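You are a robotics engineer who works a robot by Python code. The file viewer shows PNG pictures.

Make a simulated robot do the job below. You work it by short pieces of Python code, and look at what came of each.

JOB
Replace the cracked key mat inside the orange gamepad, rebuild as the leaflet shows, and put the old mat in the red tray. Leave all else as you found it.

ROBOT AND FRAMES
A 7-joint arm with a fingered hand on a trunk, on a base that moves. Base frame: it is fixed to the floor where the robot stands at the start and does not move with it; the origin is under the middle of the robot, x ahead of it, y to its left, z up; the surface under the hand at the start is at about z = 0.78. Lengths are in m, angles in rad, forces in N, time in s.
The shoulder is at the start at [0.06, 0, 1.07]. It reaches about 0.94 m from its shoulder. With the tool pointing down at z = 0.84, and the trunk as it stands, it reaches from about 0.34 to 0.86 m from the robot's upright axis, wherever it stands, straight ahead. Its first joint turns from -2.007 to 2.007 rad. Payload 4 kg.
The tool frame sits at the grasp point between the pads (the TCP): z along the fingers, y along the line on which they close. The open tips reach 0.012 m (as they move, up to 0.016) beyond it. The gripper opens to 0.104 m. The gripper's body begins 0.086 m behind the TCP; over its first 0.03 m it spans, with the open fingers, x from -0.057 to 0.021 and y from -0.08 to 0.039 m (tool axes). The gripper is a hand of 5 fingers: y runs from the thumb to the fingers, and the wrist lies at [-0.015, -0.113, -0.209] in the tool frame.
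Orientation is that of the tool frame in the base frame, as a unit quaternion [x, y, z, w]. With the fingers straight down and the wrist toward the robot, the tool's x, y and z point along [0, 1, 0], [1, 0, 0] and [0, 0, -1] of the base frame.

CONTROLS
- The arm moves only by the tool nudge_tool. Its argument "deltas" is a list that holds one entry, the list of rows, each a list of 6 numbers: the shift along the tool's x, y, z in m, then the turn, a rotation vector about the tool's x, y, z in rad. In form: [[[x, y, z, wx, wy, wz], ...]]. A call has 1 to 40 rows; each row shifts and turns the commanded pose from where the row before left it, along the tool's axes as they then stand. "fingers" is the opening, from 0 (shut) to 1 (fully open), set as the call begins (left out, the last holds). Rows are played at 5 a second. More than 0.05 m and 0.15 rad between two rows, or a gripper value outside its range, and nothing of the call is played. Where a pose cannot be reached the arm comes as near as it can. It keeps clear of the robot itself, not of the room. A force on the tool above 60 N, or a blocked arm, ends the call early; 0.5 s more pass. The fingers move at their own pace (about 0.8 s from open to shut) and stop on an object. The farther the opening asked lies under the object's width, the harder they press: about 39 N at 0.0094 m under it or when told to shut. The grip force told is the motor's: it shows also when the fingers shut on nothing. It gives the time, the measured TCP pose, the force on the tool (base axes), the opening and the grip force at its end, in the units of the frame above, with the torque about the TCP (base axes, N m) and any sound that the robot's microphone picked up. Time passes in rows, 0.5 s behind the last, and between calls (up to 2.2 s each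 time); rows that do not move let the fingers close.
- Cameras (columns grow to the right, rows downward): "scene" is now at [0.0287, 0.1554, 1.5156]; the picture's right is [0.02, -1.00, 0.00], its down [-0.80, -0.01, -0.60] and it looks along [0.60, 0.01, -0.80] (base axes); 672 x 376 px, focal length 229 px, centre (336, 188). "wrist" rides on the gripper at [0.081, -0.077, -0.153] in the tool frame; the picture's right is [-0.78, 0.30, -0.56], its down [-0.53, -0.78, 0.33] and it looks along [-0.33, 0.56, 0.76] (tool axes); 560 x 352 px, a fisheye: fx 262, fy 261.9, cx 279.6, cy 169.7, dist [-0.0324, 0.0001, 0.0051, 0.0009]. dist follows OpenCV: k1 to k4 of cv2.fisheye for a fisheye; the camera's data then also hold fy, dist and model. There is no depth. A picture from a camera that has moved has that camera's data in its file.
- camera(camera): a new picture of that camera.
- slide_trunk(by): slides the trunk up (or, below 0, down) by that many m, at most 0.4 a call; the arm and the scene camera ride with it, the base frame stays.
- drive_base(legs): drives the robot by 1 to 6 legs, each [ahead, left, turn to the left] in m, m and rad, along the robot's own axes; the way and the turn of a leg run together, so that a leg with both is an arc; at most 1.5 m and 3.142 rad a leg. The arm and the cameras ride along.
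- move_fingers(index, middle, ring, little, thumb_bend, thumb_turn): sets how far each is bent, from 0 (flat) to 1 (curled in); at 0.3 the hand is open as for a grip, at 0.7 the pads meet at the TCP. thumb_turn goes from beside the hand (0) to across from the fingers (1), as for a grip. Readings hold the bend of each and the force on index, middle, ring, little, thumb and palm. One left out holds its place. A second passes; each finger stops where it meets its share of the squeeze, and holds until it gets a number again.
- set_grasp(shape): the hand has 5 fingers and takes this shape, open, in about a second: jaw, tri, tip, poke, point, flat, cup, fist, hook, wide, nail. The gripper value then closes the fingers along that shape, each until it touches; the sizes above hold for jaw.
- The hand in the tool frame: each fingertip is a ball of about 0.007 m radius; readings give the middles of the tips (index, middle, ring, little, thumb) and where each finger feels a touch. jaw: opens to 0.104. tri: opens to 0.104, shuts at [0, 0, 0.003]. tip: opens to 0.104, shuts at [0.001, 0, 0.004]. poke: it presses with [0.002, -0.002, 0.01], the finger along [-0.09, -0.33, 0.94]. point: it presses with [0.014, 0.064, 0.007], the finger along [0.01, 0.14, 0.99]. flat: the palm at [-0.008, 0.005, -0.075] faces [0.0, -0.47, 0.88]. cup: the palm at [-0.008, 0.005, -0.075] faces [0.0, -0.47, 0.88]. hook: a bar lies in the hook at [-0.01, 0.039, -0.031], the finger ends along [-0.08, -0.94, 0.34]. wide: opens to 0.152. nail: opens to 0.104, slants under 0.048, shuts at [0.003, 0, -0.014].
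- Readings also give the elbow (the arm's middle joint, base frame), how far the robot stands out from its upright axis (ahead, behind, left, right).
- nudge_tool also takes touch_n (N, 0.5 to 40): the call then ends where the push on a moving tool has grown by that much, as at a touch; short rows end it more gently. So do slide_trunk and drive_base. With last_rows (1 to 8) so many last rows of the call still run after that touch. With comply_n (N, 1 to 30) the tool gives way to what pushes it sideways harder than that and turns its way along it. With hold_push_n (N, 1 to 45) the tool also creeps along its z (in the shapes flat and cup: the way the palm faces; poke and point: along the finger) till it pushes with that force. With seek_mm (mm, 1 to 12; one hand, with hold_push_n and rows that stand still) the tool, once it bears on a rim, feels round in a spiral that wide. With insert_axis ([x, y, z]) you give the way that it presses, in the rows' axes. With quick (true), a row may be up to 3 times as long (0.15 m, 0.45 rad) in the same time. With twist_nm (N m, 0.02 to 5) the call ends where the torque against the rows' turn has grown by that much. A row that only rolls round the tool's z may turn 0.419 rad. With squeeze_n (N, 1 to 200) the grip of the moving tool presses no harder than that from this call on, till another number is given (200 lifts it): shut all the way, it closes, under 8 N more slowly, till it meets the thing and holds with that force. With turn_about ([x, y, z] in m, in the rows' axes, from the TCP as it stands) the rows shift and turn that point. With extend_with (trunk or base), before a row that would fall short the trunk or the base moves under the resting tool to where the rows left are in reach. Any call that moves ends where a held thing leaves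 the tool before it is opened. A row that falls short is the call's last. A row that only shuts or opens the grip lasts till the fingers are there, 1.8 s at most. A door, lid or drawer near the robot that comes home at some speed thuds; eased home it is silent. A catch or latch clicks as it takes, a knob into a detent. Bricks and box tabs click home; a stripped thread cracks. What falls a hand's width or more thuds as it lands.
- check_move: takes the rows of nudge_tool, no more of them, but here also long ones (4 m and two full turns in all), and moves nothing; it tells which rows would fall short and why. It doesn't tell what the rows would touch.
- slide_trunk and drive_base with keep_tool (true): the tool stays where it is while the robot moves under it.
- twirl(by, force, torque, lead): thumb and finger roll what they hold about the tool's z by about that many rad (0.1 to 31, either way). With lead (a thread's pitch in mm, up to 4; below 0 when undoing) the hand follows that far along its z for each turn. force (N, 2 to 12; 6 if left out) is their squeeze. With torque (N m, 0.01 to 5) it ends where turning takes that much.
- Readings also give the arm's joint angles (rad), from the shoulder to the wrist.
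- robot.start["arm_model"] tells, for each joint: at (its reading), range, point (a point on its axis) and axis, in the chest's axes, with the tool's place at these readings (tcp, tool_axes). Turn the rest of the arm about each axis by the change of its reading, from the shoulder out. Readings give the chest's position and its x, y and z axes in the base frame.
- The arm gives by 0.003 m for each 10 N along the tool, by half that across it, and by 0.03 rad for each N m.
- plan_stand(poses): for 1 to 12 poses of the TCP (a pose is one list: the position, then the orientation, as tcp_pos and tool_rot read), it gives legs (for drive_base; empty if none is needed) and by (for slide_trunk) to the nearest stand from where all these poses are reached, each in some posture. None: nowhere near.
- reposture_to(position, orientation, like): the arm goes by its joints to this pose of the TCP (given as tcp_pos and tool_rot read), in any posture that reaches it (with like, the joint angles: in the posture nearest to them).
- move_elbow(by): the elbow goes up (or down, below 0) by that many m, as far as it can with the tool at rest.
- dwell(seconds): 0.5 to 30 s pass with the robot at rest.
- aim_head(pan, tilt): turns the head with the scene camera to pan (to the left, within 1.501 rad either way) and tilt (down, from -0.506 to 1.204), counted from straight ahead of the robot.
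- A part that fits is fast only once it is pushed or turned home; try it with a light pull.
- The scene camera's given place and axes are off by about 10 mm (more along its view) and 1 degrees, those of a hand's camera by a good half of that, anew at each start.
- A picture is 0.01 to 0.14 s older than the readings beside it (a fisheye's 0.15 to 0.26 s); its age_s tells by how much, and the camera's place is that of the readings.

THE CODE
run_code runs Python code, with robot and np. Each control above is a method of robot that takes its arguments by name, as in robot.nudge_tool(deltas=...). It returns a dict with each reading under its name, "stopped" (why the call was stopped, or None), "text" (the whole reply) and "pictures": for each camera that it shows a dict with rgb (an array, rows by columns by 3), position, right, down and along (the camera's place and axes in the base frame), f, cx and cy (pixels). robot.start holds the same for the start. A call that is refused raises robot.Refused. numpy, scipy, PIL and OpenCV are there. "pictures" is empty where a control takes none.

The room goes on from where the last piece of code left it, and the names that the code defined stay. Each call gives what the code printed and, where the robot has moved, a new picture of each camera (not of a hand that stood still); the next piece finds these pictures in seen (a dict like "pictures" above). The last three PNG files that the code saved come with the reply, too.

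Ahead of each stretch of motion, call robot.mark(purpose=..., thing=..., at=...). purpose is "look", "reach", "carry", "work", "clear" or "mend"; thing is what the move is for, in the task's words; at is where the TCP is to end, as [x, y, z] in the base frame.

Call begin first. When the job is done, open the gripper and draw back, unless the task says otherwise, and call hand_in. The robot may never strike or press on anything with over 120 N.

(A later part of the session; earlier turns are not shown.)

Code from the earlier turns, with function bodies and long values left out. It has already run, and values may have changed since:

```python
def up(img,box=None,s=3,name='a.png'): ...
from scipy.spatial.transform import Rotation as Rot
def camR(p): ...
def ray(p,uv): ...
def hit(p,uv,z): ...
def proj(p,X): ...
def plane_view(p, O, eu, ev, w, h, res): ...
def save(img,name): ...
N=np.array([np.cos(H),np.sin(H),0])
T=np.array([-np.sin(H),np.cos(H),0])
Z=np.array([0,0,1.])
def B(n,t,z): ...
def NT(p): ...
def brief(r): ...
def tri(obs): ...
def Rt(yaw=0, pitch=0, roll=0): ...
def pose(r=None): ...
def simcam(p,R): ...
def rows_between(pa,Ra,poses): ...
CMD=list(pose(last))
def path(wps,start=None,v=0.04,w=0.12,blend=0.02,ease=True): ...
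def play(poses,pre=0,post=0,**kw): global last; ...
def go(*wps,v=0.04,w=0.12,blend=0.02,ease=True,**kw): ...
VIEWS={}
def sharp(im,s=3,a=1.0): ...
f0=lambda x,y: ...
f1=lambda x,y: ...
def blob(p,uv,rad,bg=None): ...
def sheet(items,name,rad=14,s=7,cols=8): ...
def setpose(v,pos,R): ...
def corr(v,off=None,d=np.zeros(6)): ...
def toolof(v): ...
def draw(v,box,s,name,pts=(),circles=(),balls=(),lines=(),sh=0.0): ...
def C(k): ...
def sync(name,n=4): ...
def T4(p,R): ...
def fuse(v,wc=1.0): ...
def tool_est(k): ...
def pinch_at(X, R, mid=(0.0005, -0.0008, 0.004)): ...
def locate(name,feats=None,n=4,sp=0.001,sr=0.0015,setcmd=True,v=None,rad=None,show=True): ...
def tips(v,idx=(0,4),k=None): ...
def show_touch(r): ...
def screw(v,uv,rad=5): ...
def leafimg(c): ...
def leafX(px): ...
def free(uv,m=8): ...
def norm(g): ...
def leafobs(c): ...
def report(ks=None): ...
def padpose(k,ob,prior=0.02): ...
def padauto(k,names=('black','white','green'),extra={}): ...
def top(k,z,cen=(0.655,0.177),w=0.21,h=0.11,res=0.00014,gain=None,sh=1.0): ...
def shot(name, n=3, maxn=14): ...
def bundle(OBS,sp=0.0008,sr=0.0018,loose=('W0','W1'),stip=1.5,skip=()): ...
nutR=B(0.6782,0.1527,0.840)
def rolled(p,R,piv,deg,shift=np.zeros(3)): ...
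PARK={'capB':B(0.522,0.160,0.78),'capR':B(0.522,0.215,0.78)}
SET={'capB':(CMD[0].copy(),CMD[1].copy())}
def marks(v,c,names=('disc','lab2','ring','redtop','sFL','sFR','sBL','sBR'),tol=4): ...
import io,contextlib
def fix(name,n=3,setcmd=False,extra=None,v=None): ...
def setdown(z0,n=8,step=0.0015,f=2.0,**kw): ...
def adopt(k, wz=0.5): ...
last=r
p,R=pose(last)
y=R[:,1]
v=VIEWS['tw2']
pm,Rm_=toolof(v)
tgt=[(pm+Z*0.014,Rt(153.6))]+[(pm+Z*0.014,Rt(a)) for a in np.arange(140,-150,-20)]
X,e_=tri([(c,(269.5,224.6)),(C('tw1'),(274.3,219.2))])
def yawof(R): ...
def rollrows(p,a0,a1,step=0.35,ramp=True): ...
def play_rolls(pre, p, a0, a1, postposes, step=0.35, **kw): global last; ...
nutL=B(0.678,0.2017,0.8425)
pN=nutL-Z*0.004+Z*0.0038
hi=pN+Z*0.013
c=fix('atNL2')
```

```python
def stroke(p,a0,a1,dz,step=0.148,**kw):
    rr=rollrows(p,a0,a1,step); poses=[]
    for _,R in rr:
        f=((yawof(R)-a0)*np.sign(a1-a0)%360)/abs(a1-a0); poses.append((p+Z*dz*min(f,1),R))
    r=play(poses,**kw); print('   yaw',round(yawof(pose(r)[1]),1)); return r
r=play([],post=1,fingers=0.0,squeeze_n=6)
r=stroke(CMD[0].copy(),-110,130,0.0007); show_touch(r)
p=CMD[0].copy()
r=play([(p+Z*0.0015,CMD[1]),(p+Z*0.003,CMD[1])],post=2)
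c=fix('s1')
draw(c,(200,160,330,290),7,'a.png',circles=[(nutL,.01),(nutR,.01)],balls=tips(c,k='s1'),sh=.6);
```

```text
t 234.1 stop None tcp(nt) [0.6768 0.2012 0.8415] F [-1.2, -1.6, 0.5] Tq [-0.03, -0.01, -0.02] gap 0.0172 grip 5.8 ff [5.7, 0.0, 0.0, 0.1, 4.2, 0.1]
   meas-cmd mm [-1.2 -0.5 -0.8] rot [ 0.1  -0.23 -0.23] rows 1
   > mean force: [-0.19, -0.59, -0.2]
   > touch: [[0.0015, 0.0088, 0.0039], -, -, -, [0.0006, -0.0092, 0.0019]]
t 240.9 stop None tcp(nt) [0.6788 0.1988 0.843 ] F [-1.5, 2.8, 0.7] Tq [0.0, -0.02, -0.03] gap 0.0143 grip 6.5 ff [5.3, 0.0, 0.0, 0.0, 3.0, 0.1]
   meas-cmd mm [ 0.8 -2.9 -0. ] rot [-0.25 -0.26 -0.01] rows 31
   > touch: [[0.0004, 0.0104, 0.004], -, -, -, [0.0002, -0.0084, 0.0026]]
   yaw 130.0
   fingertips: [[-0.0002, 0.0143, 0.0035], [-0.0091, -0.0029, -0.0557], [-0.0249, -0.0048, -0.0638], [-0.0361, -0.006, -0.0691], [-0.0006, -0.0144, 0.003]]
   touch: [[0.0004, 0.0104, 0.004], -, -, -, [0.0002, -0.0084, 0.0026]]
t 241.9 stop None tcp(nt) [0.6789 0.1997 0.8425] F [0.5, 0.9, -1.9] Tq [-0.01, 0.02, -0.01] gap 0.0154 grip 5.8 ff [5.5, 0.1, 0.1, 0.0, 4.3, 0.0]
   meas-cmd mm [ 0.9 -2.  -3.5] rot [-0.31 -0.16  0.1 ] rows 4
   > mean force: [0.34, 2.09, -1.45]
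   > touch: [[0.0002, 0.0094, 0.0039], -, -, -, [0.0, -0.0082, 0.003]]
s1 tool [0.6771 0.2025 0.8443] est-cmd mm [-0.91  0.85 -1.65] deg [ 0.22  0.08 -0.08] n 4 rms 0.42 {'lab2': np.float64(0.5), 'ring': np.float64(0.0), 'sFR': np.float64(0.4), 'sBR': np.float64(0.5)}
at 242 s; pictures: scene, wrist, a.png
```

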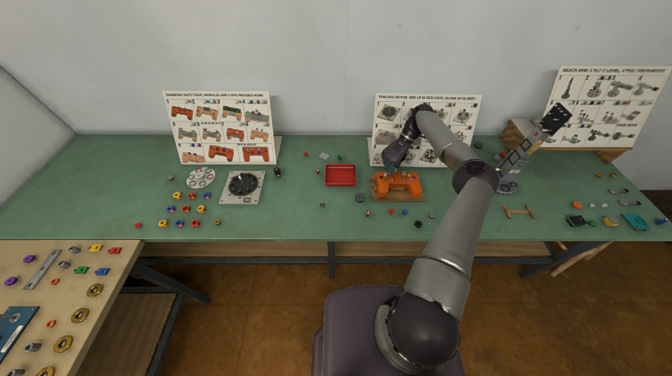

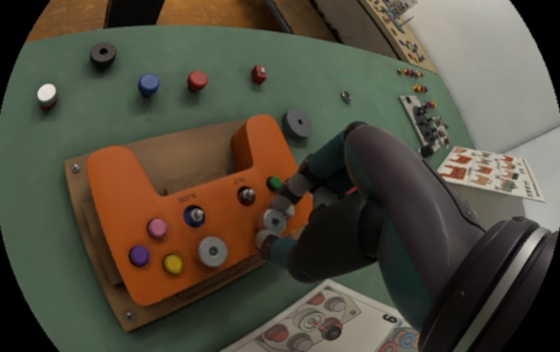

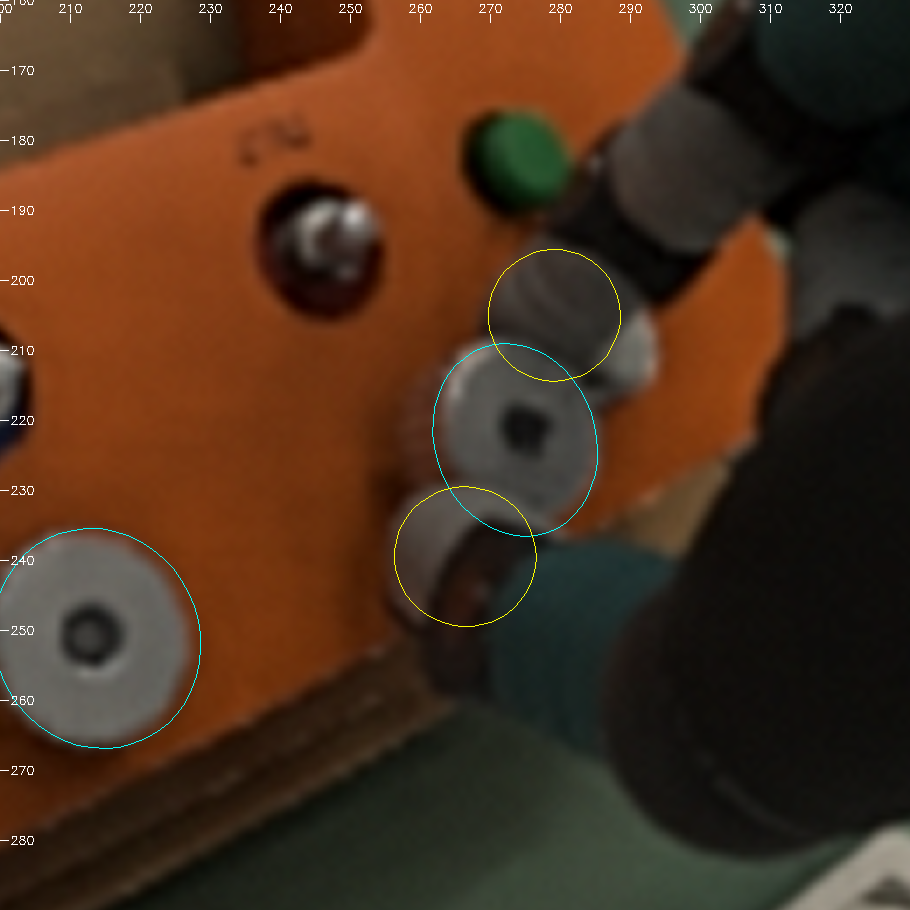

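```python
def nutheight(k,uL,uR,zR=0.840):
    c=C(k); XR=hit(c,uR,zR); best=None
    for z in np.arange(0.836,0.86,0.0001):
        X=hit(c,uL,z); e_=np.linalg.norm((X-XR)[:2]-(0.0501*T-0.0005*N)[:2])
        if best is None or e_<best[0]: best=(e_,z,X)
    print(k,'R',NT(XR),'L',NT(best[2]),'miss %.1f mm'%(best[0]*1000))
nutheight('s1',(274.6,221.3),(213,250.7))
nutheight('tw2',(269.5,224.6),(202,222.7))
nutheight('atNL2',(275,218),blob(VIEWS['atNL2'],(275,157),4))
nutheight('tw1',(274.3,219.2),(293.7,285.3))
nutheight('atNL',(272.5,222.8),(293,290))
nutheight('preNL',(262.2,226.2),(280.3,287))
```

```text
s1 R [0.6777 0.1521 0.84  ] L [0.6773 0.2022 0.8433] miss 0.1 mm
tw2 R [0.6789 0.1521 0.84  ] L [0.678  0.2021 0.8423] miss 0.4 mm
atNL2 R [0.6774 0.1502 0.84  ] L [0.677 0.2   0.841] miss 0.3 mm
tw1 R [0.6788 0.1507 0.84  ] L [0.6783 0.2013 0.8406] miss 0.5 mm
atNL R [0.6789 0.1521 0.84  ] L [0.6783 0.2035 0.8394] miss 1.3 mm
preNL R [0.6784 0.1531 0.84  ] L [0.6779 0.2031 0.8399] miss 0.0 mm
at 242 s; pictures: none, as the robot has not moved
```

```python
def meanF(r):
    for l in r['text'].split('\n'):
        if l.startswith('mean force'): return np.array(eval(l.split(':',1)[1]))
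    return np.array(r['wrist_force'])
def heard(r): return [l for l in r['text'].split('\n') if l.startswith('heard')]
def quiet(f,*a,**k):
    with contextlib.redirect_stdout(io.StringIO()): return f(*a,**k)
def reswing(p,a_from,a_to,opening=0.28):
    hi=p+Z*0.013
    return quiet(play_rolls,[(CMD[0].copy(),CMD[1].copy()),(p+Z*0.007,Rt(a_from)),(hi,Rt(a_from))],hi,a_from,a_to,[(p+Z*0.006,Rt(a_to)),(p+Z*0.001,Rt(a_to)),(p,Rt(a_to))],fingers=opening)
def strokeposes(p,a0,a1,dz,step=0.148):
    n=int(np.ceil(abs(np.radians(a1-a0))/step)); wt=np.r_[0.45,np.ones(n-1),0.55,0.2]; s=np.cumsum(wt)/wt.sum()
    return [(p+Z*dz*x,Rt(a0+(a1-a0)*x)) for x in s]
PITCH=0.0008
def undo_once(p,a_prev,a0=-125,a1=145):
    r=reswing(p,a_prev,a0)
    if r['stopped'] or abs(r['wrist_force'][2])>3: print('swing trouble',r['stopped'],r['wrist_force']); return None,p
    dz=PITCH*(a1-a0)/360; ps=strokeposes(p,a0,a1,dz); p2=p+Z*dz
    r=quiet(play,ps+[(p2+Z*0.002,Rt(a1)),(p2+Z*0.0035,Rt(a1))],pre=1,post=2,fingers=0.0,squeeze_n=6)
    print('t',r['time'],r['stopped'],'tcp',NT(r['tcp_pos']),'cmd z %.4f'%CMD[0][2],'meanF',NT(meanF(r)).round(1),'gap',r['finger_gap'],r['finger forces'],heard(r))
    return r,p2
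pN=B(0.6777,0.2022,0.8431); aprev=130; turnsL=3.47
for i in range(2):
    r,pN=undo_once(pN,aprev); aprev=145; turnsL+=0.75
    if r is None or r['stopped'] or meanF(r)[2]>-0.9: break
c=fix('s2')
draw(c,(180,160,330,290),7,'a.png',circles=[(nutL,.01),(nutR,.01)],balls=tips(c,k='s2'),sh=.6);
```

```text
t 256.3 None tcp [0.6772 0.2015 0.8455] cmd z 0.8472 meanF [-0.3  0.5 -0.5] gap 0.0123 [5.8, 0.0, 0.0, 0.1, 5.3, 0.0] []
s2 tool [0.6769 0.2027 0.8466] est-cmd mm [-0.84  0.47 -0.59] deg [0.29 0.03 0.08] n 4 rms 0.46 {'lab2': np.float64(0.5), 'ring': np.float64(0.1), 'sFR': np.float64(0.6), 'sBR': np.float64(0.4)}
at 256 s; pictures: scene, wrist, a.png
```

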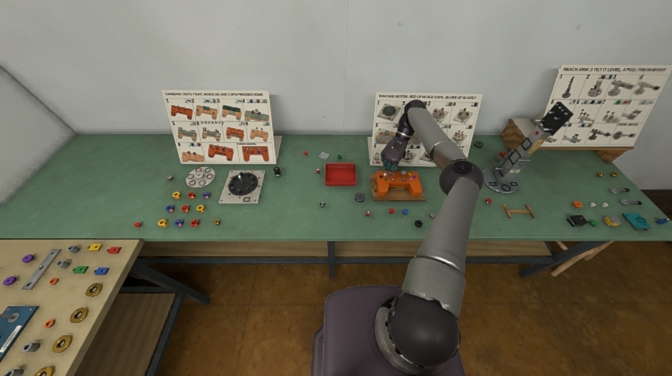

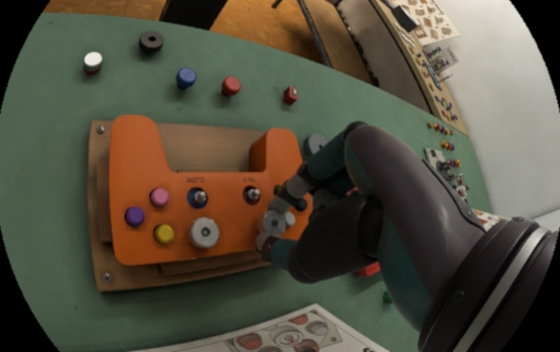

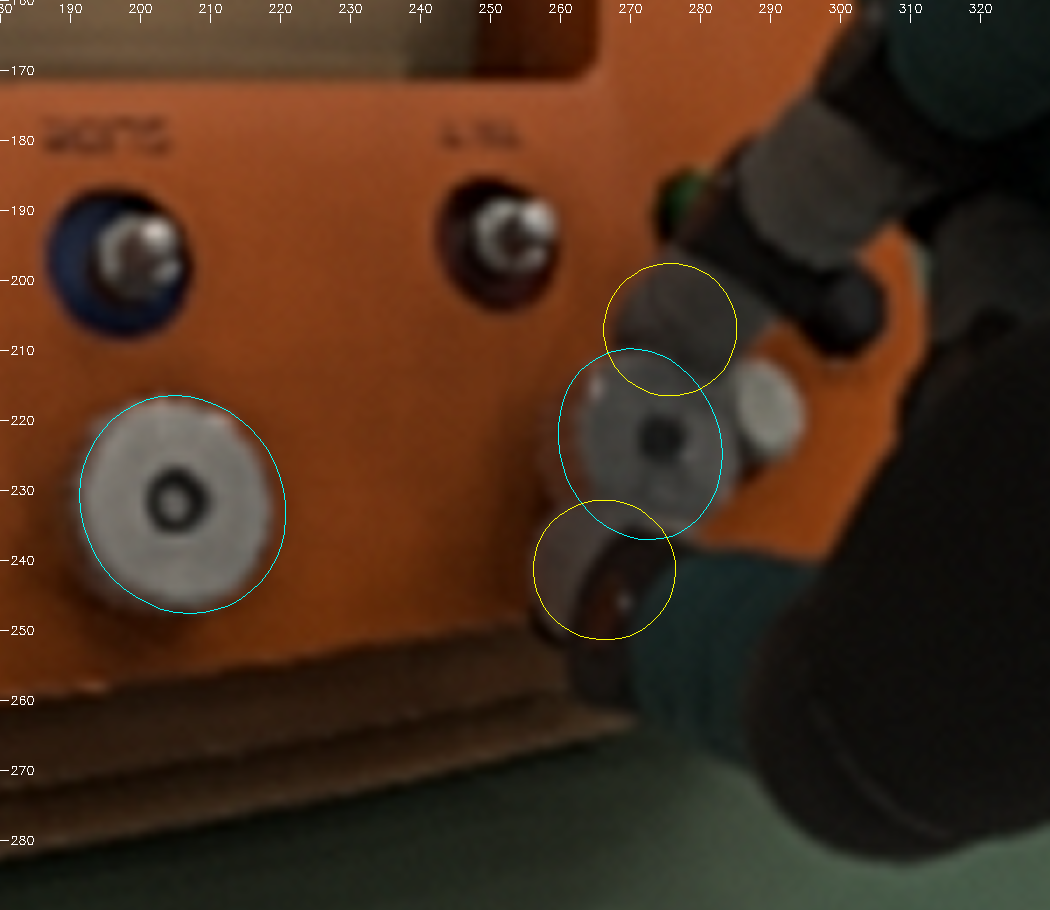

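```python
nutheight('s2',(274.4,222.8),(205.1,231.5))
p,R=CMD[0].copy(),CMD[1].copy()
r=play([(p+Z*0.002,R),(p+Z*0.004,R)],post=2); 
c=fix('s3')
draw(c,(180,160,330,290),7,'a.png',circles=[(nutL,.01),(nutR,.01)],balls=tips(c,k='s3'),sh=.6);
```

```text
s2 R [0.6778 0.1519 0.84  ] L [0.6782 0.2021 0.8453] miss 0.8 mm
t 257.2 stop None tcp(nt) [0.6771 0.2012 0.8497] F [0.1, -0.1, -1.1] Tq [0.01, 0.05, 0.02] gap 0.0123 grip 6.2 ff [6.0, 0.1, 0.0, 0.0, 5.3, 0.0]
   meas-cmd mm [-0.6 -1.  -1.5] rot [-0.31 -0.36 -0.03] rows 4
   > mean force: [-0.52, 0.66, -0.18]
   > touch: [[0.0004, 0.0085, 0.0039], -, -, -, [-0.0008, -0.0107, 0.0032]]
s3 tool [0.6771 0.2027 0.8507] est-cmd mm [-0.58  0.51 -0.53] deg [0.28 0.03 0.07] n 4 rms 0.42 {'lab2': np.float64(0.4), 'ring': np.float64(0.1), 'sFR': np.float64(0.6), 'sBR': np.float64(0.5)}
at 257 s; pictures: scene, wrist, a.png
```

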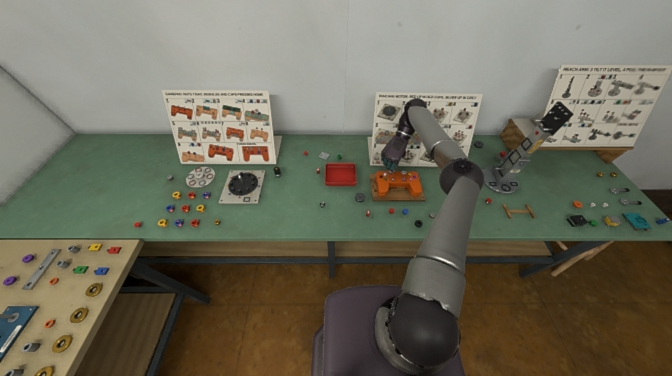

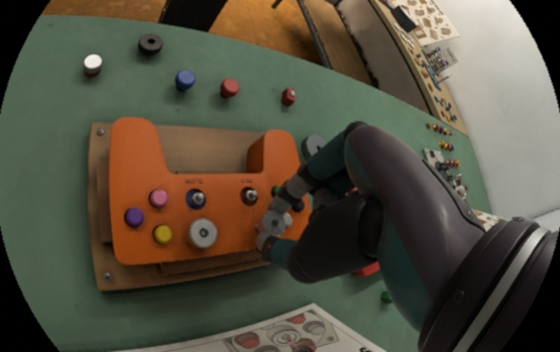

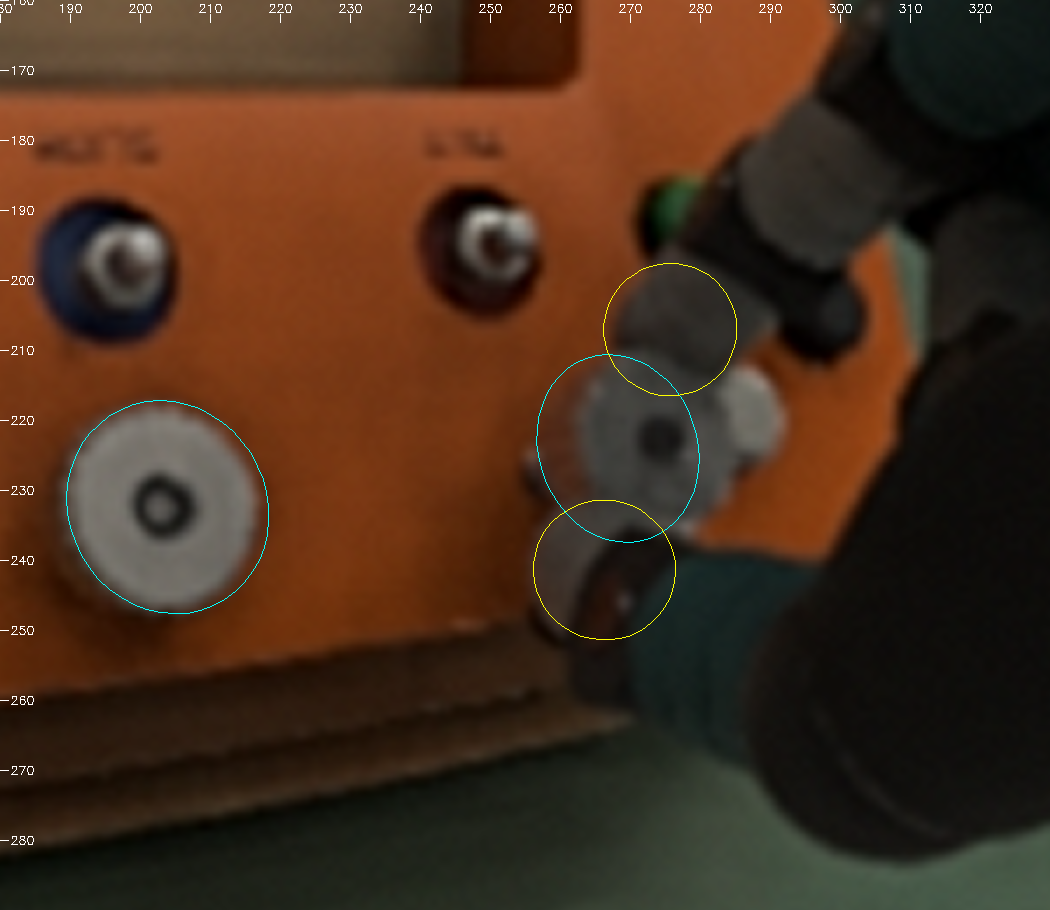

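```python
PARK['nutL']=B(0.478,0.230,0.78);PARK['nutR']=B(0.478,0.175,0.78)
def carry_out(name,thing,Rpark,zhi=0.872,zstop=0.801,lift=(0.003,0.007,0.012)):
    p,R=CMD[0].copy(),CMD[1].copy(); tp=PARK[name].copy(); tp[2]=zstop
    robot.mark(purpose='carry',thing=thing,at=list(tp-Z*0.005))
    up_=p.copy(); up_[2]=max(zhi,p[2]+lift[-1]+0.004); mid=tp.copy(); mid[2]=0.835; m1=up_*0.35+tp*0.65; m1[2]=zhi-0.005
    Rmid=Rot.from_matrix(np.array([R,Rpark])).mean([0.2,0.8]).as_matrix()
    r=play([(p+Z*h,R) for h in lift]+path([(up_,R),(m1,Rmid),(mid,Rpark),(tp,Rpark)],start=(p+Z*lift[-1],R),v=0.035,w=0.14,blend=0.012))
    if r['stopped']: return r
    r=setdown(0,n=9); return r
r=carry_out('nutL','left thumb nut',Rt(70))
v=shot('setNL'); up(v['rgb'],(200,130,370,300),6,'a.png')
```

```text
t 262.0 stop None tcp(nt) [0.4792 0.2286 0.7997] F [-0.1, -0.5, -0.7] Tq [0.06, -0.03, 0.02] gap 0.0136 grip 6.6 ff [5.4, 0.0, 0.1, 0.0, 5.4, 0.0]
   meas-cmd mm [ 1.2 -1.4 -1.3] rot [-0.1   0.23 -0.23] rows 17
   > touch: [[0.0006, 0.0066, 0.0038], -, -, -, [0.0003, -0.0106, 0.0035]]
t 263.9 stop stopped in row 7: the force on the tool changed by as much as was asked; the commanded pose now lies on the row's line, as far along as the tool got tcp(nt) [0.4787 0.2283 0.7931] F [0.3, 0.6, 1.3] Tq [0.0, 0.0, 0.01] gap 0.0124 grip 5.9 ff [5.3, 0.1, 0.0, 0.1, 5.1, 0.0]
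   meas-cmd mm [0. 0. 0.] rot [-0.22  0.24 -0.23] rows 9
   > touch: [[0.0009, 0.0066, 0.003], -, -, -, [0.0002, -0.0103, 0.0031]]
   > stopped in row 7: the force on the tool changed by as much as was asked; the commanded pose now lies on the row's line, as far along as the tool got
at 264 s; pictures: scene, wrist, a.png
```

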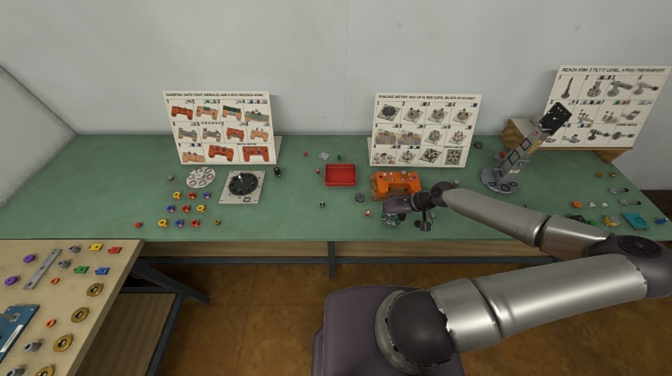

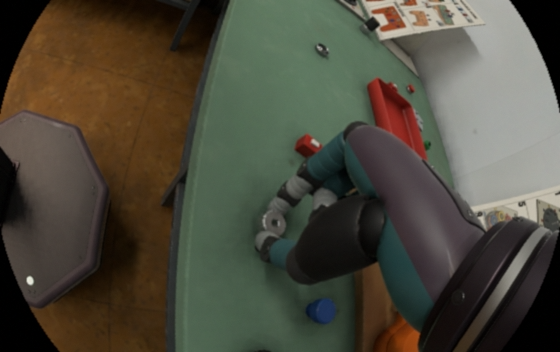

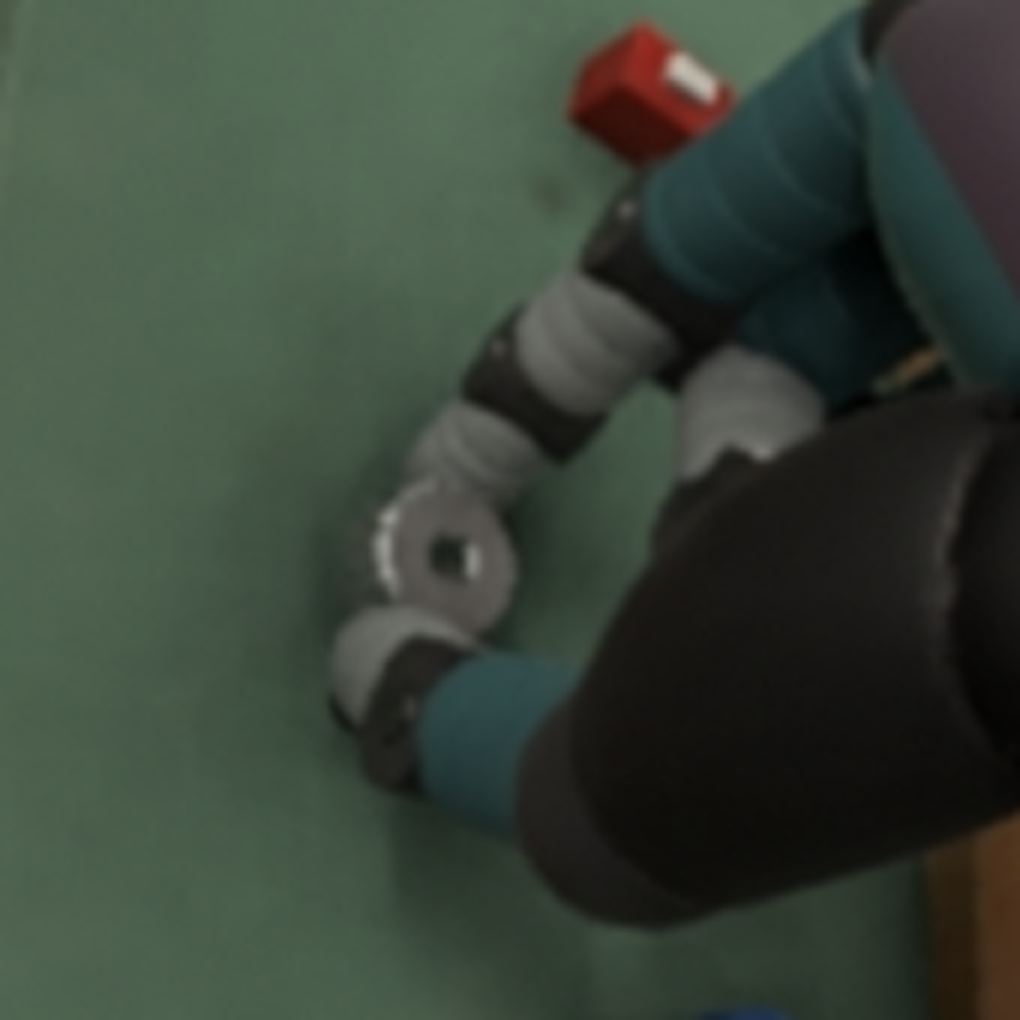

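```python
SET['nutL']=(CMD[0].copy(),CMD[1].copy())
p,R=CMD[0].copy(),CMD[1].copy()
robot.mark(purpose='clear',thing='left thumb nut',at=list(p+Z*0.03))
r=play([],post=1,fingers=0.28)
nutR=B(0.6779,0.1519,0.840); pN=nutR+Z*0.0006
robot.mark(purpose='reach',thing='right thumb nut',at=list(pN))
hi=pN+Z*0.016
pre=path([(p+Z*0.035,R),(B(0.55,0.20,0.862),Rt(40)),(hi,Rt(-20))],v=0.035,w=0.145,blend=0.012,ease=False)
r=play_rolls(pre,hi,-20,-135,[(pN+Z*0.008,Rt(-135)),(pN+Z*0.002,Rt(-135)),(pN,Rt(-135)),(pN,Rt(-135))])
c=fix('atNR')
draw(c,(190,150,340,300),7,'a.png',circles=[(nutR,.01)],balls=tips(c,k='atNR'),sh=.6);
```

```text
t 265.4 stop None tcp(nt) [0.4785 0.2291 0.7934] F [-0.1, 0.8, -0.3] Tq [-0.01, 0.02, -0.03] gap 0.032 grip 0.0 ff [0.0, 0.1, 0.0, 0.1, 0.1, 0.1]
   meas-cmd mm [ 0.5 -0.9  0.3] rot [-0.22  0.24 -0.23] rows 1
   > mean force: [-0.12, 0.2, 0.32]
t 271.0 stop None tcp(nt) [0.6784 0.1513 0.8414] F [-0.1, 0.6, -0.7] Tq [0.02, 0.01, 0.0] gap 0.032 grip 0.0 ff [0.0, 0.1, 0.0, 0.0, 0.1, 0.0]
   meas-cmd [ 0.5 -0.6  0.8] yaw -134.6 []
atNR tool [0.6779 0.1519 0.8413] est-cmd mm [0.04 0.   0.65] deg [0.   0.01 0.19] n 2 rms 0.17 {'disc': np.float64(0.2), 'sBR': np.float64(0.1)}
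at 271 s; pictures: scene, wrist, a.png
```

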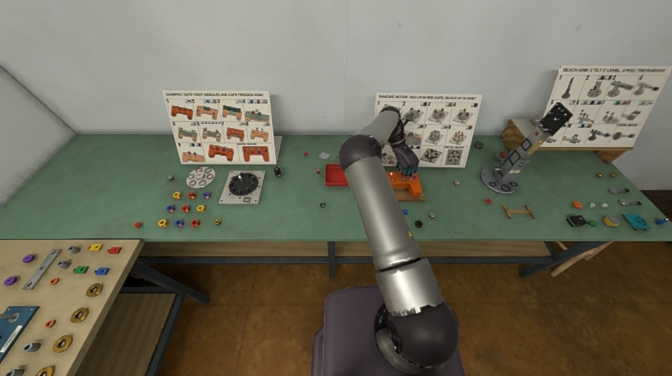

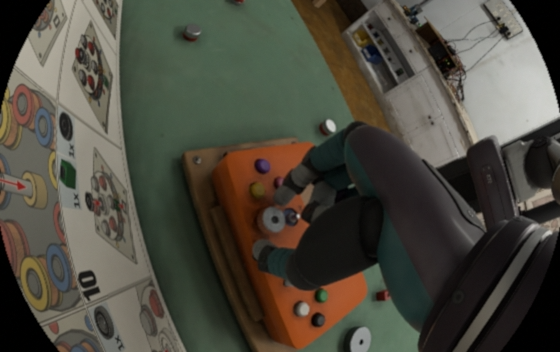

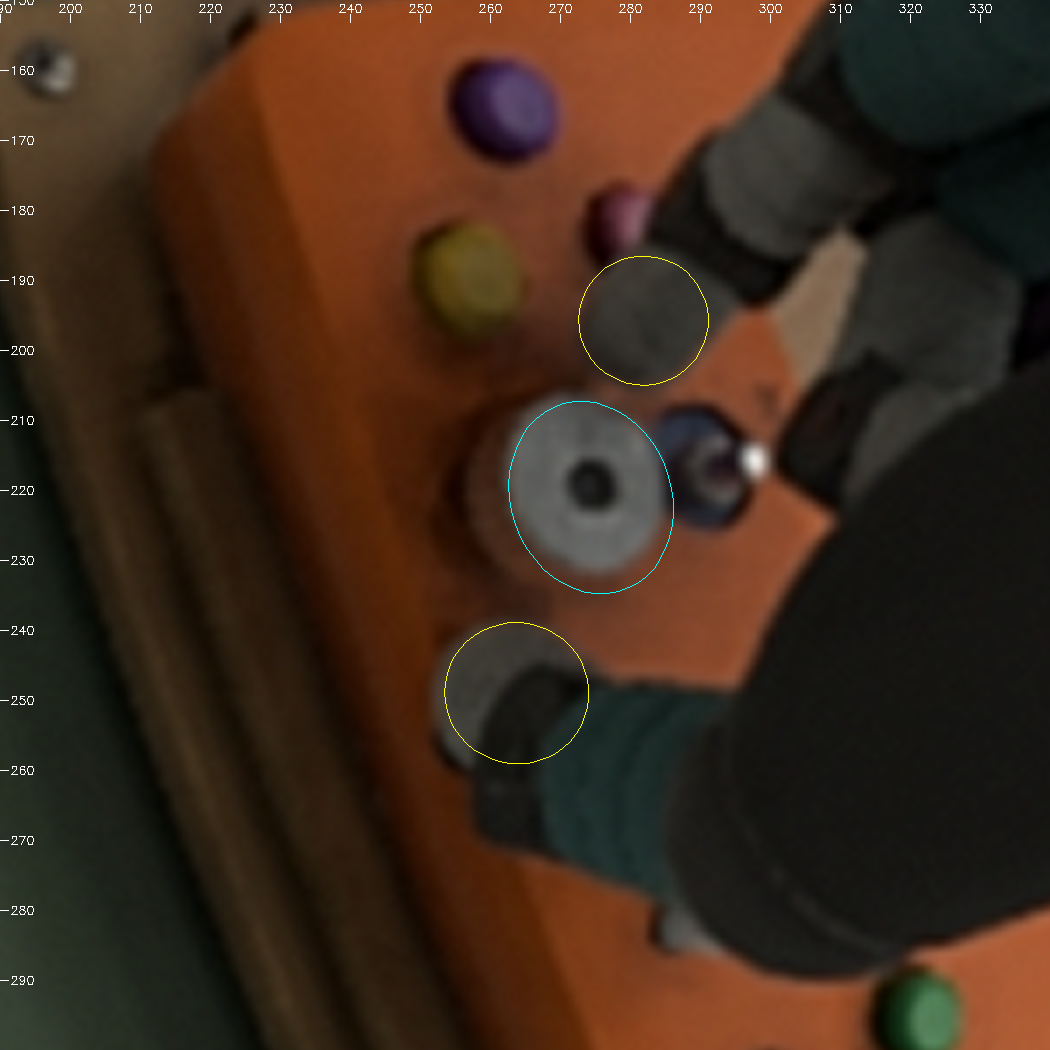

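```python
robot.mark(purpose='work',thing='right thumb nut',at=list(pN))
pN=pN-Z*0.0006
r=play([(pN,Rt(-135))],post=1,fingers=0.0,squeeze_n=8); show_touch(r)
for a in (-129,-121,-110):
    r=play([(pN,Rt(a))]); print(r['fingertips'][0],r['fingertips'][4])
```

```text
t 273.0 stop None tcp(nt) [0.6783 0.1511 0.841 ] F [0.0, 0.0, 0.0] Tq [-0.05, -0.02, -0.01] gap 0.0128 grip 7.9 ff [7.7, 0.0, 0.0, 0.0, 7.0, 0.0]
   meas-cmd mm [ 0.4 -0.8  1. ] rot [ 0.03  0.11 -0.23] rows 2
   > touch: [[0.0007, 0.0085, 0.0037], -, -, -, [-0.0001, -0.0088, 0.0031]]
   fingertips: [[0.0002, 0.0123, 0.0041], [-0.0076, -0.0034, -0.0542], [-0.0234, -0.006, -0.0622], [-0.036, -0.0072, -0.0671], [0.0001, -0.0141, 0.0028]]
   touch: [[0.0007, 0.0085, 0.0037], -, -, -, [-0.0001, -0.0088, 0.0031]]
t 273.9 stop None tcp(nt) [0.6785 0.151  0.8414] F [-1.0, -1.3, 0.4] Tq [0.02, 0.04, -0.06] gap 0.0127 grip 8.0 ff [8.3, 0.0, 0.0, 0.0, 6.6, 0.1]
   meas-cmd mm [ 0.6 -0.9  1.4] rot [-0.25 -0.06 -0.15] rows 1
   > touch: [[0.0013, 0.0095, 0.0039], -, -, -, [-0.0003, -0.0083, 0.0032]]
[0.0002, 0.0123, 0.0041] [0.0004, -0.0143, 0.0032]
t 274.6 stop None tcp(nt) [0.6784 0.1518 0.8412] F [-1.6, -0.8, -0.3] Tq [-0.02, 0.0, 0.0] gap 0.0127 grip 8.3 ff [8.3, 0.0, 0.1, 0.0, 6.5, 0.0]
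   meas-cmd mm [ 0.5 -0.1  1.2] rot [ 0.36  0.06 -0.29] rows 1
   > touch: [[0.0013, 0.009, 0.0039], -, -, -, [-0.0007, -0.008, 0.0034]]
[0.0006, 0.0142, 0.004] [0.0004, -0.0143, 0.0032]
t 275.3 stop None tcp(nt) [0.6782 0.1515 0.841 ] F [-1.0, -1.0, 0.7] Tq [-0.02, -0.02, -0.02] gap 0.0127 grip 7.7 ff [8.2, 0.1, 0.0, 0.1, 6.8, 0.0]
   meas-cmd mm [ 0.3 -0.4  1. ] rot [ 0.22 -0.24 -0.35] rows 1
   > touch: [[0.001, 0.0099, 0.004], -, -, -, [0.0002, -0.0092, 0.0041]]
[0.0006, 0.0142, 0.004] [0.0004, -0.0143, 0.0032]
at 275 s; pictures: scene, wrist
```

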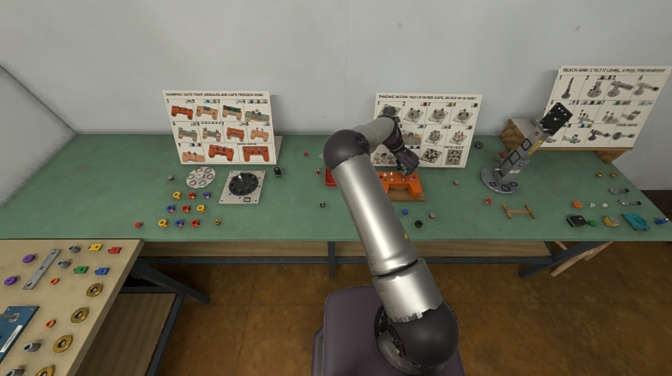

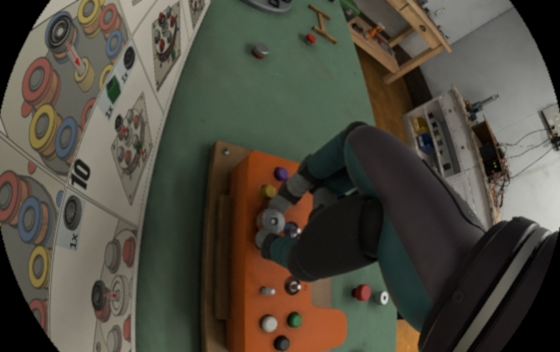

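```python
pN=pN+Z*0.0005
ps=strokeposes(pN,-110,140,0.0006); pN=pN+Z*0.0006
r=play(ps,squeeze_n=6); aprev=140; turnsR=275/360
for i in range(4):
    r,pN=undo_once(pN,aprev,a0=-130,a1=140); aprev=140; turnsR+=0.75; print(turnsR)
    if r is None or r['stopped'] or meanF(r)[2]>-0.9: break
c=fix('s4')
draw(c,(180,160,330,290),7,'a.png',circles=[(nutR,.01)],balls=tips(c,k='s4'),sh=.6);
```

```text
t 282.0 stop None tcp(nt) [0.6785 0.1513 0.839 ] F [-0.4, -0.2, 2.2] Tq [-0.01, -0.02, -0.01] gap 0.0132 grip 6.1 ff [6.6, 0.0, 0.0, 0.1, 5.8, 0.1]
   meas-cmd mm [ 0.6 -0.6 -2.1] rot [-0.17 -0.38 -0.17] rows 32
   > touch: [[0.0009, 0.0086, 0.0043], -, -, -, [0.0002, -0.0096, 0.0035]]
t 296.4 None tcp [0.6786 0.1503 0.8428] cmd z 0.8452 meanF [-0.8  2.  -2.8] gap 0.0117 [6.7, 0.0, 0.0, 0.0, 4.4, 0.1] []
1.5138888888888888
t 310.7 None tcp [0.6789 0.1498 0.8434] cmd z 0.8458 meanF [ 0.   2.1 -3. ] gap 0.015 [5.8, 0.0, 0.0, 0.0, 4.1, 0.0] []
2.263888888888889
t 325.2 None tcp [0.6793 0.1498 0.841 ] cmd z 0.8464 meanF [-1.1  0.5 -2.8] gap 0.0139 [6.0, 0.1, 0.1, 0.0, 4.4, 0.1] []
3.013888888888889
t 340.2 None tcp [0.6785 0.1507 0.8428] cmd z 0.8470 meanF [-0.1  0.5 -2. ] gap 0.0147 [5.1, 0.0, 0.0, 0.0, 5.4, 0.1] []
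3.763888888888889
s4 tool [0.6782 0.1527 0.8447] est-cmd mm [ 0.33  0.83 -2.26] deg [ 0.25 -0.06  0.73] n 4 rms 0.64 {'lab2': np.float64(0.7), 'ring': np.float64(0.4), 'sFR': np.float64(0.8), 'sBR': np.float64(0.6)}
at 340 s; pictures: scene, wrist, a.png
```

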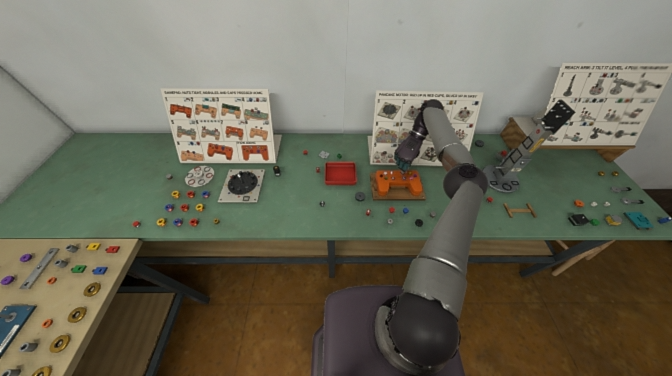

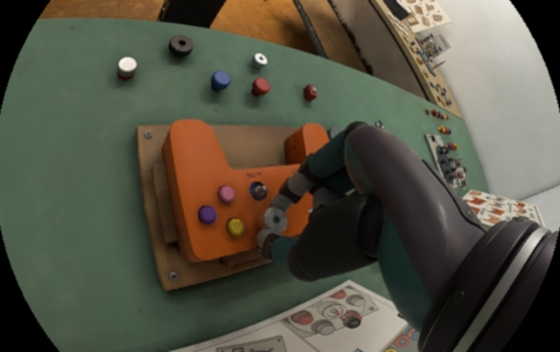

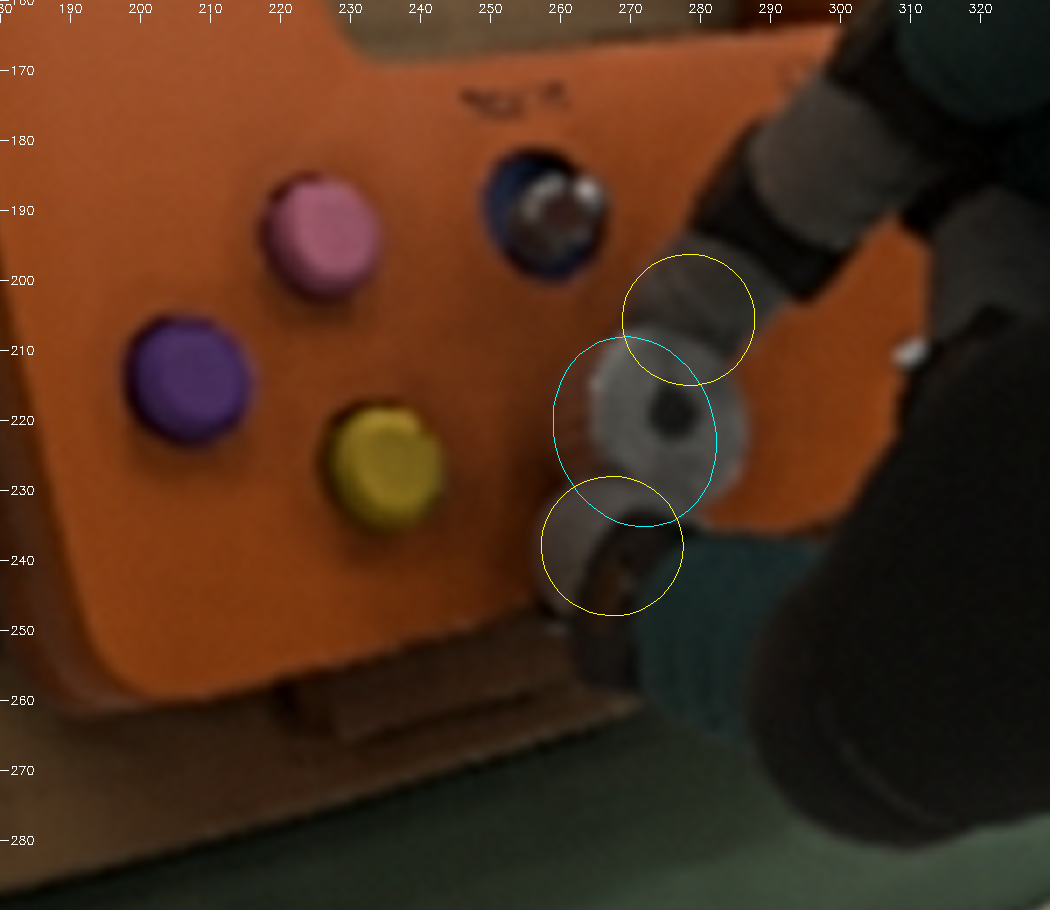

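```python
print(last['robot x, y, heading'],yawof(pose(last)[1]))
c=C('s4')
for z in (0.843,0.844,0.845,0.846): print(NT(hit(c,(276,218.8),z)))
print(NT(hit(c,blob(VIEWS['s4'],(235,226.5),11),0.8316)),NT(hit(c,blob(VIEWS['s4'],(226,193),11),0.831)))
pN=pN+Z*0.0005
r,pN=undo_once(pN,aprev,a0=-130,a1=140); turnsR+=0.75
```

```text
[-0.0104, 0.2805, 0.245] 141.05341880138255
[0.6769 0.1547 0.843 ]
[0.677 0.154 0.844]
[0.677  0.1532 0.845 ]
[0.6771 0.1525 0.846 ]
[0.6749 0.1279 0.8316] [0.6506 0.1278 0.831 ]
t 354.8 None tcp [0.6791 0.1503 0.8436] cmd z 0.8481 meanF [-0.8  1.8 -0.8] gap 0.0109 [7.2, 0.0, 0.1, 0.0, 5.2, 0.0] []
at 355 s; pictures: scene, wrist
```

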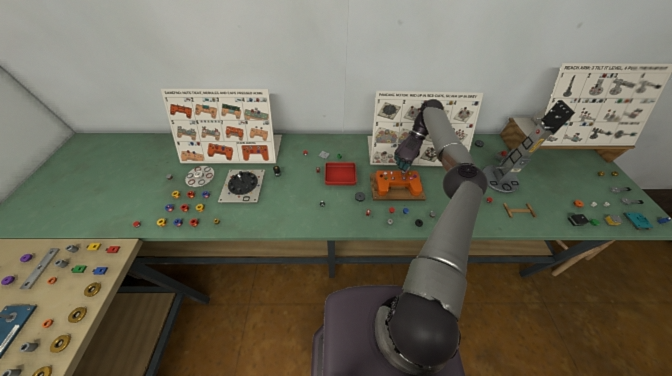

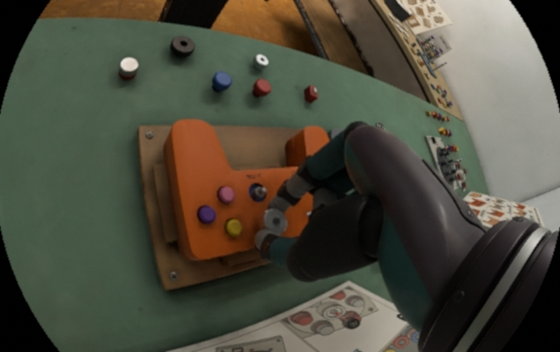

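```python
p,R=CMD[0].copy(),CMD[1].copy(); d=B(-0.0005,0.0015,0)
r=play([(p+d+Z*0.002,R),(p+d+Z*0.0045,R)],post=2); print(last['chest position'],last['head pan, tilt'],last['joint angles'])
c=fix('s5')
draw(c,(180,160,330,290),7,'a.png',circles=[(nutR,.01)],balls=tips(c,k='s5'),sh=.6);
```

```text
t 356.1 stop None tcp(nt) [0.6769 0.1507 0.8471] F [-0.7, 1.1, 0.2] Tq [0.0, -0.02, -0.02] gap 0.0114 grip 6.0 ff [6.3, 0.0, 0.0, 0.0, 6.1, 0.0]
   meas-cmd mm [-0.5 -2.7 -5.5] rot [-0.07 -0.32 -1.15] rows 4
   > mean force: [-0.26, -0.07, -0.1]
   > touch: [[0.0011, 0.0085, 0.0042], -, -, -, [0.0, -0.0096, 0.0033]]
[-0.0094, 0.2798, 1.0613] [0.017, 0.92] [0.503, 1.513, 1.323, 0.496, -0.908, 2.007, -2.417]
s5 tool [0.6776 0.1535 0.8494] est-cmd mm [ 0.16  0.1  -3.19] deg [ 0.23 -0.11  0.92] n 4 rms 0.70 {'lab2': np.float64(0.7), 'ring': np.float64(0.3), 'sFR': np.float64(0.9), 'sBR': np.float64(0.6)}
at 356 s; pictures: scene, wrist, a.png
```

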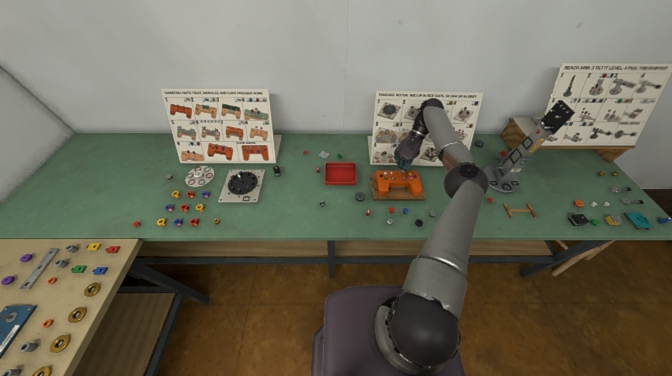

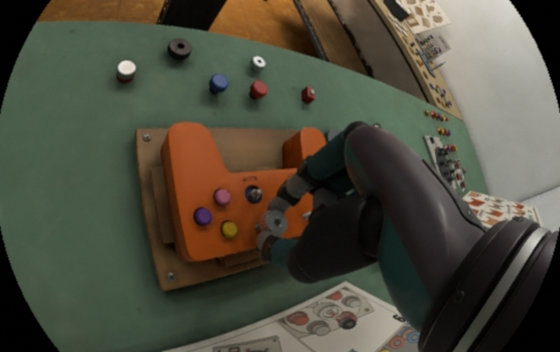

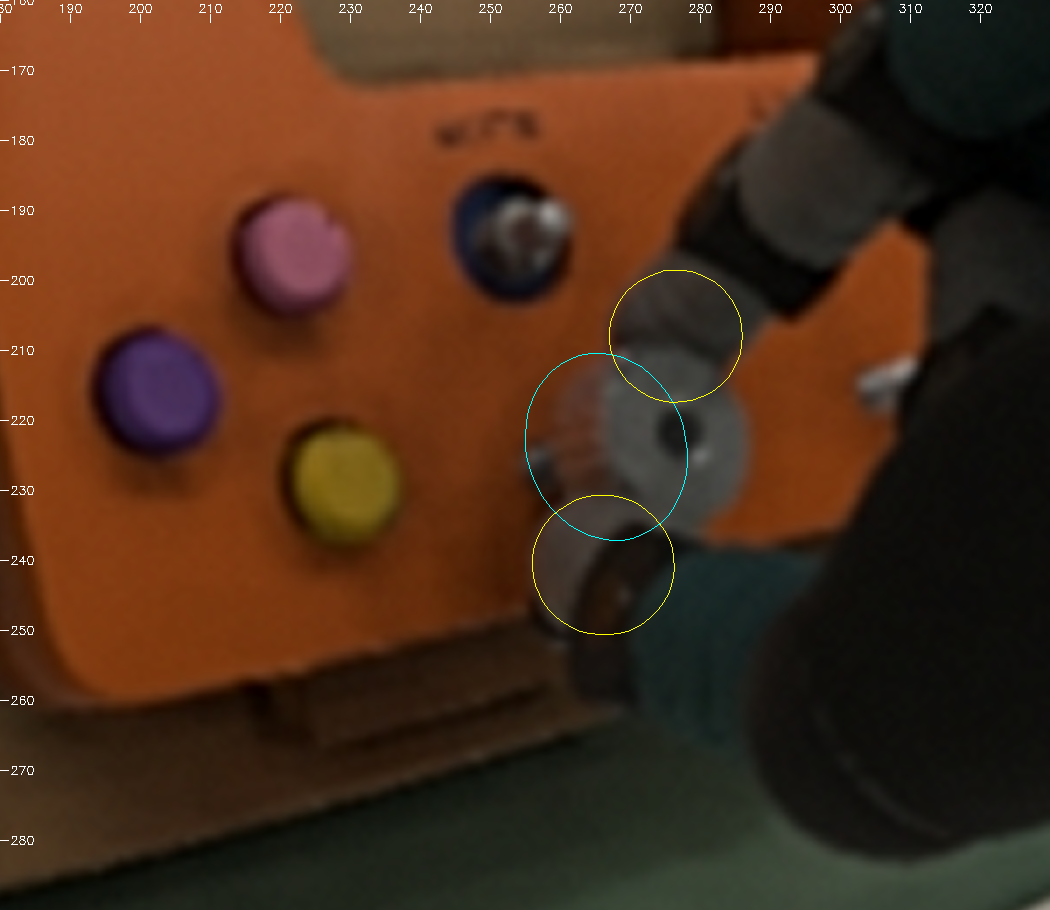

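```python
r=carry_out('nutR','right thumb nut',Rt(70),zhi=0.875,zstop=0.803,lift=(0.004,0.008,0.013))
v=shot('setNR'); up(v['rgb'],(200,130,370,300),6,'a.png'); print(last['chest position'])
```

```text
t 359.8 stop None tcp(nt) [0.4775 0.1686 0.8002] F [0.0, -0.2, -0.7] Tq [-0.03, 0.01, -0.04] gap 0.0113 grip 6.5 ff [5.9, 0.1, 0.0, 0.1, 5.9, 0.1]
   meas-cmd mm [-0.5 -6.4 -2.8] rot [-0.22  0.24 -1.38] rows 16
   > touch: [[0.0016, 0.0077, 0.0042], -, -, -, [0.0004, -0.0097, 0.0026]]
t 361.7 stop stopped in row 7: the force on the tool changed by as much as was asked; the commanded pose now lies on the row's line, as far along as the tool got tcp(nt) [0.4775 0.1677 0.7926] F [0.3, -0.6, -0.2] Tq [0.01, 0.0, -0.01] gap 0.0113 grip 6.4 ff [6.2, 0.0, 0.0, 0.1, 6.1, 0.0]
   meas-cmd mm [0. 0. 0.] rot [-0.22  0.24 -1.38] rows 9
   > touch: [[0.0004, 0.0071, 0.0039], -, -, -, [0.001, -0.0102, 0.0026]]
   > stopped in row 7: the force on the tool changed by as much as was asked; the commanded pose now lies on the row's line, as far along as the tool got
[-0.0109, 0.2788, 1.0646]
at 362 s; pictures: scene, wrist, a.png
```

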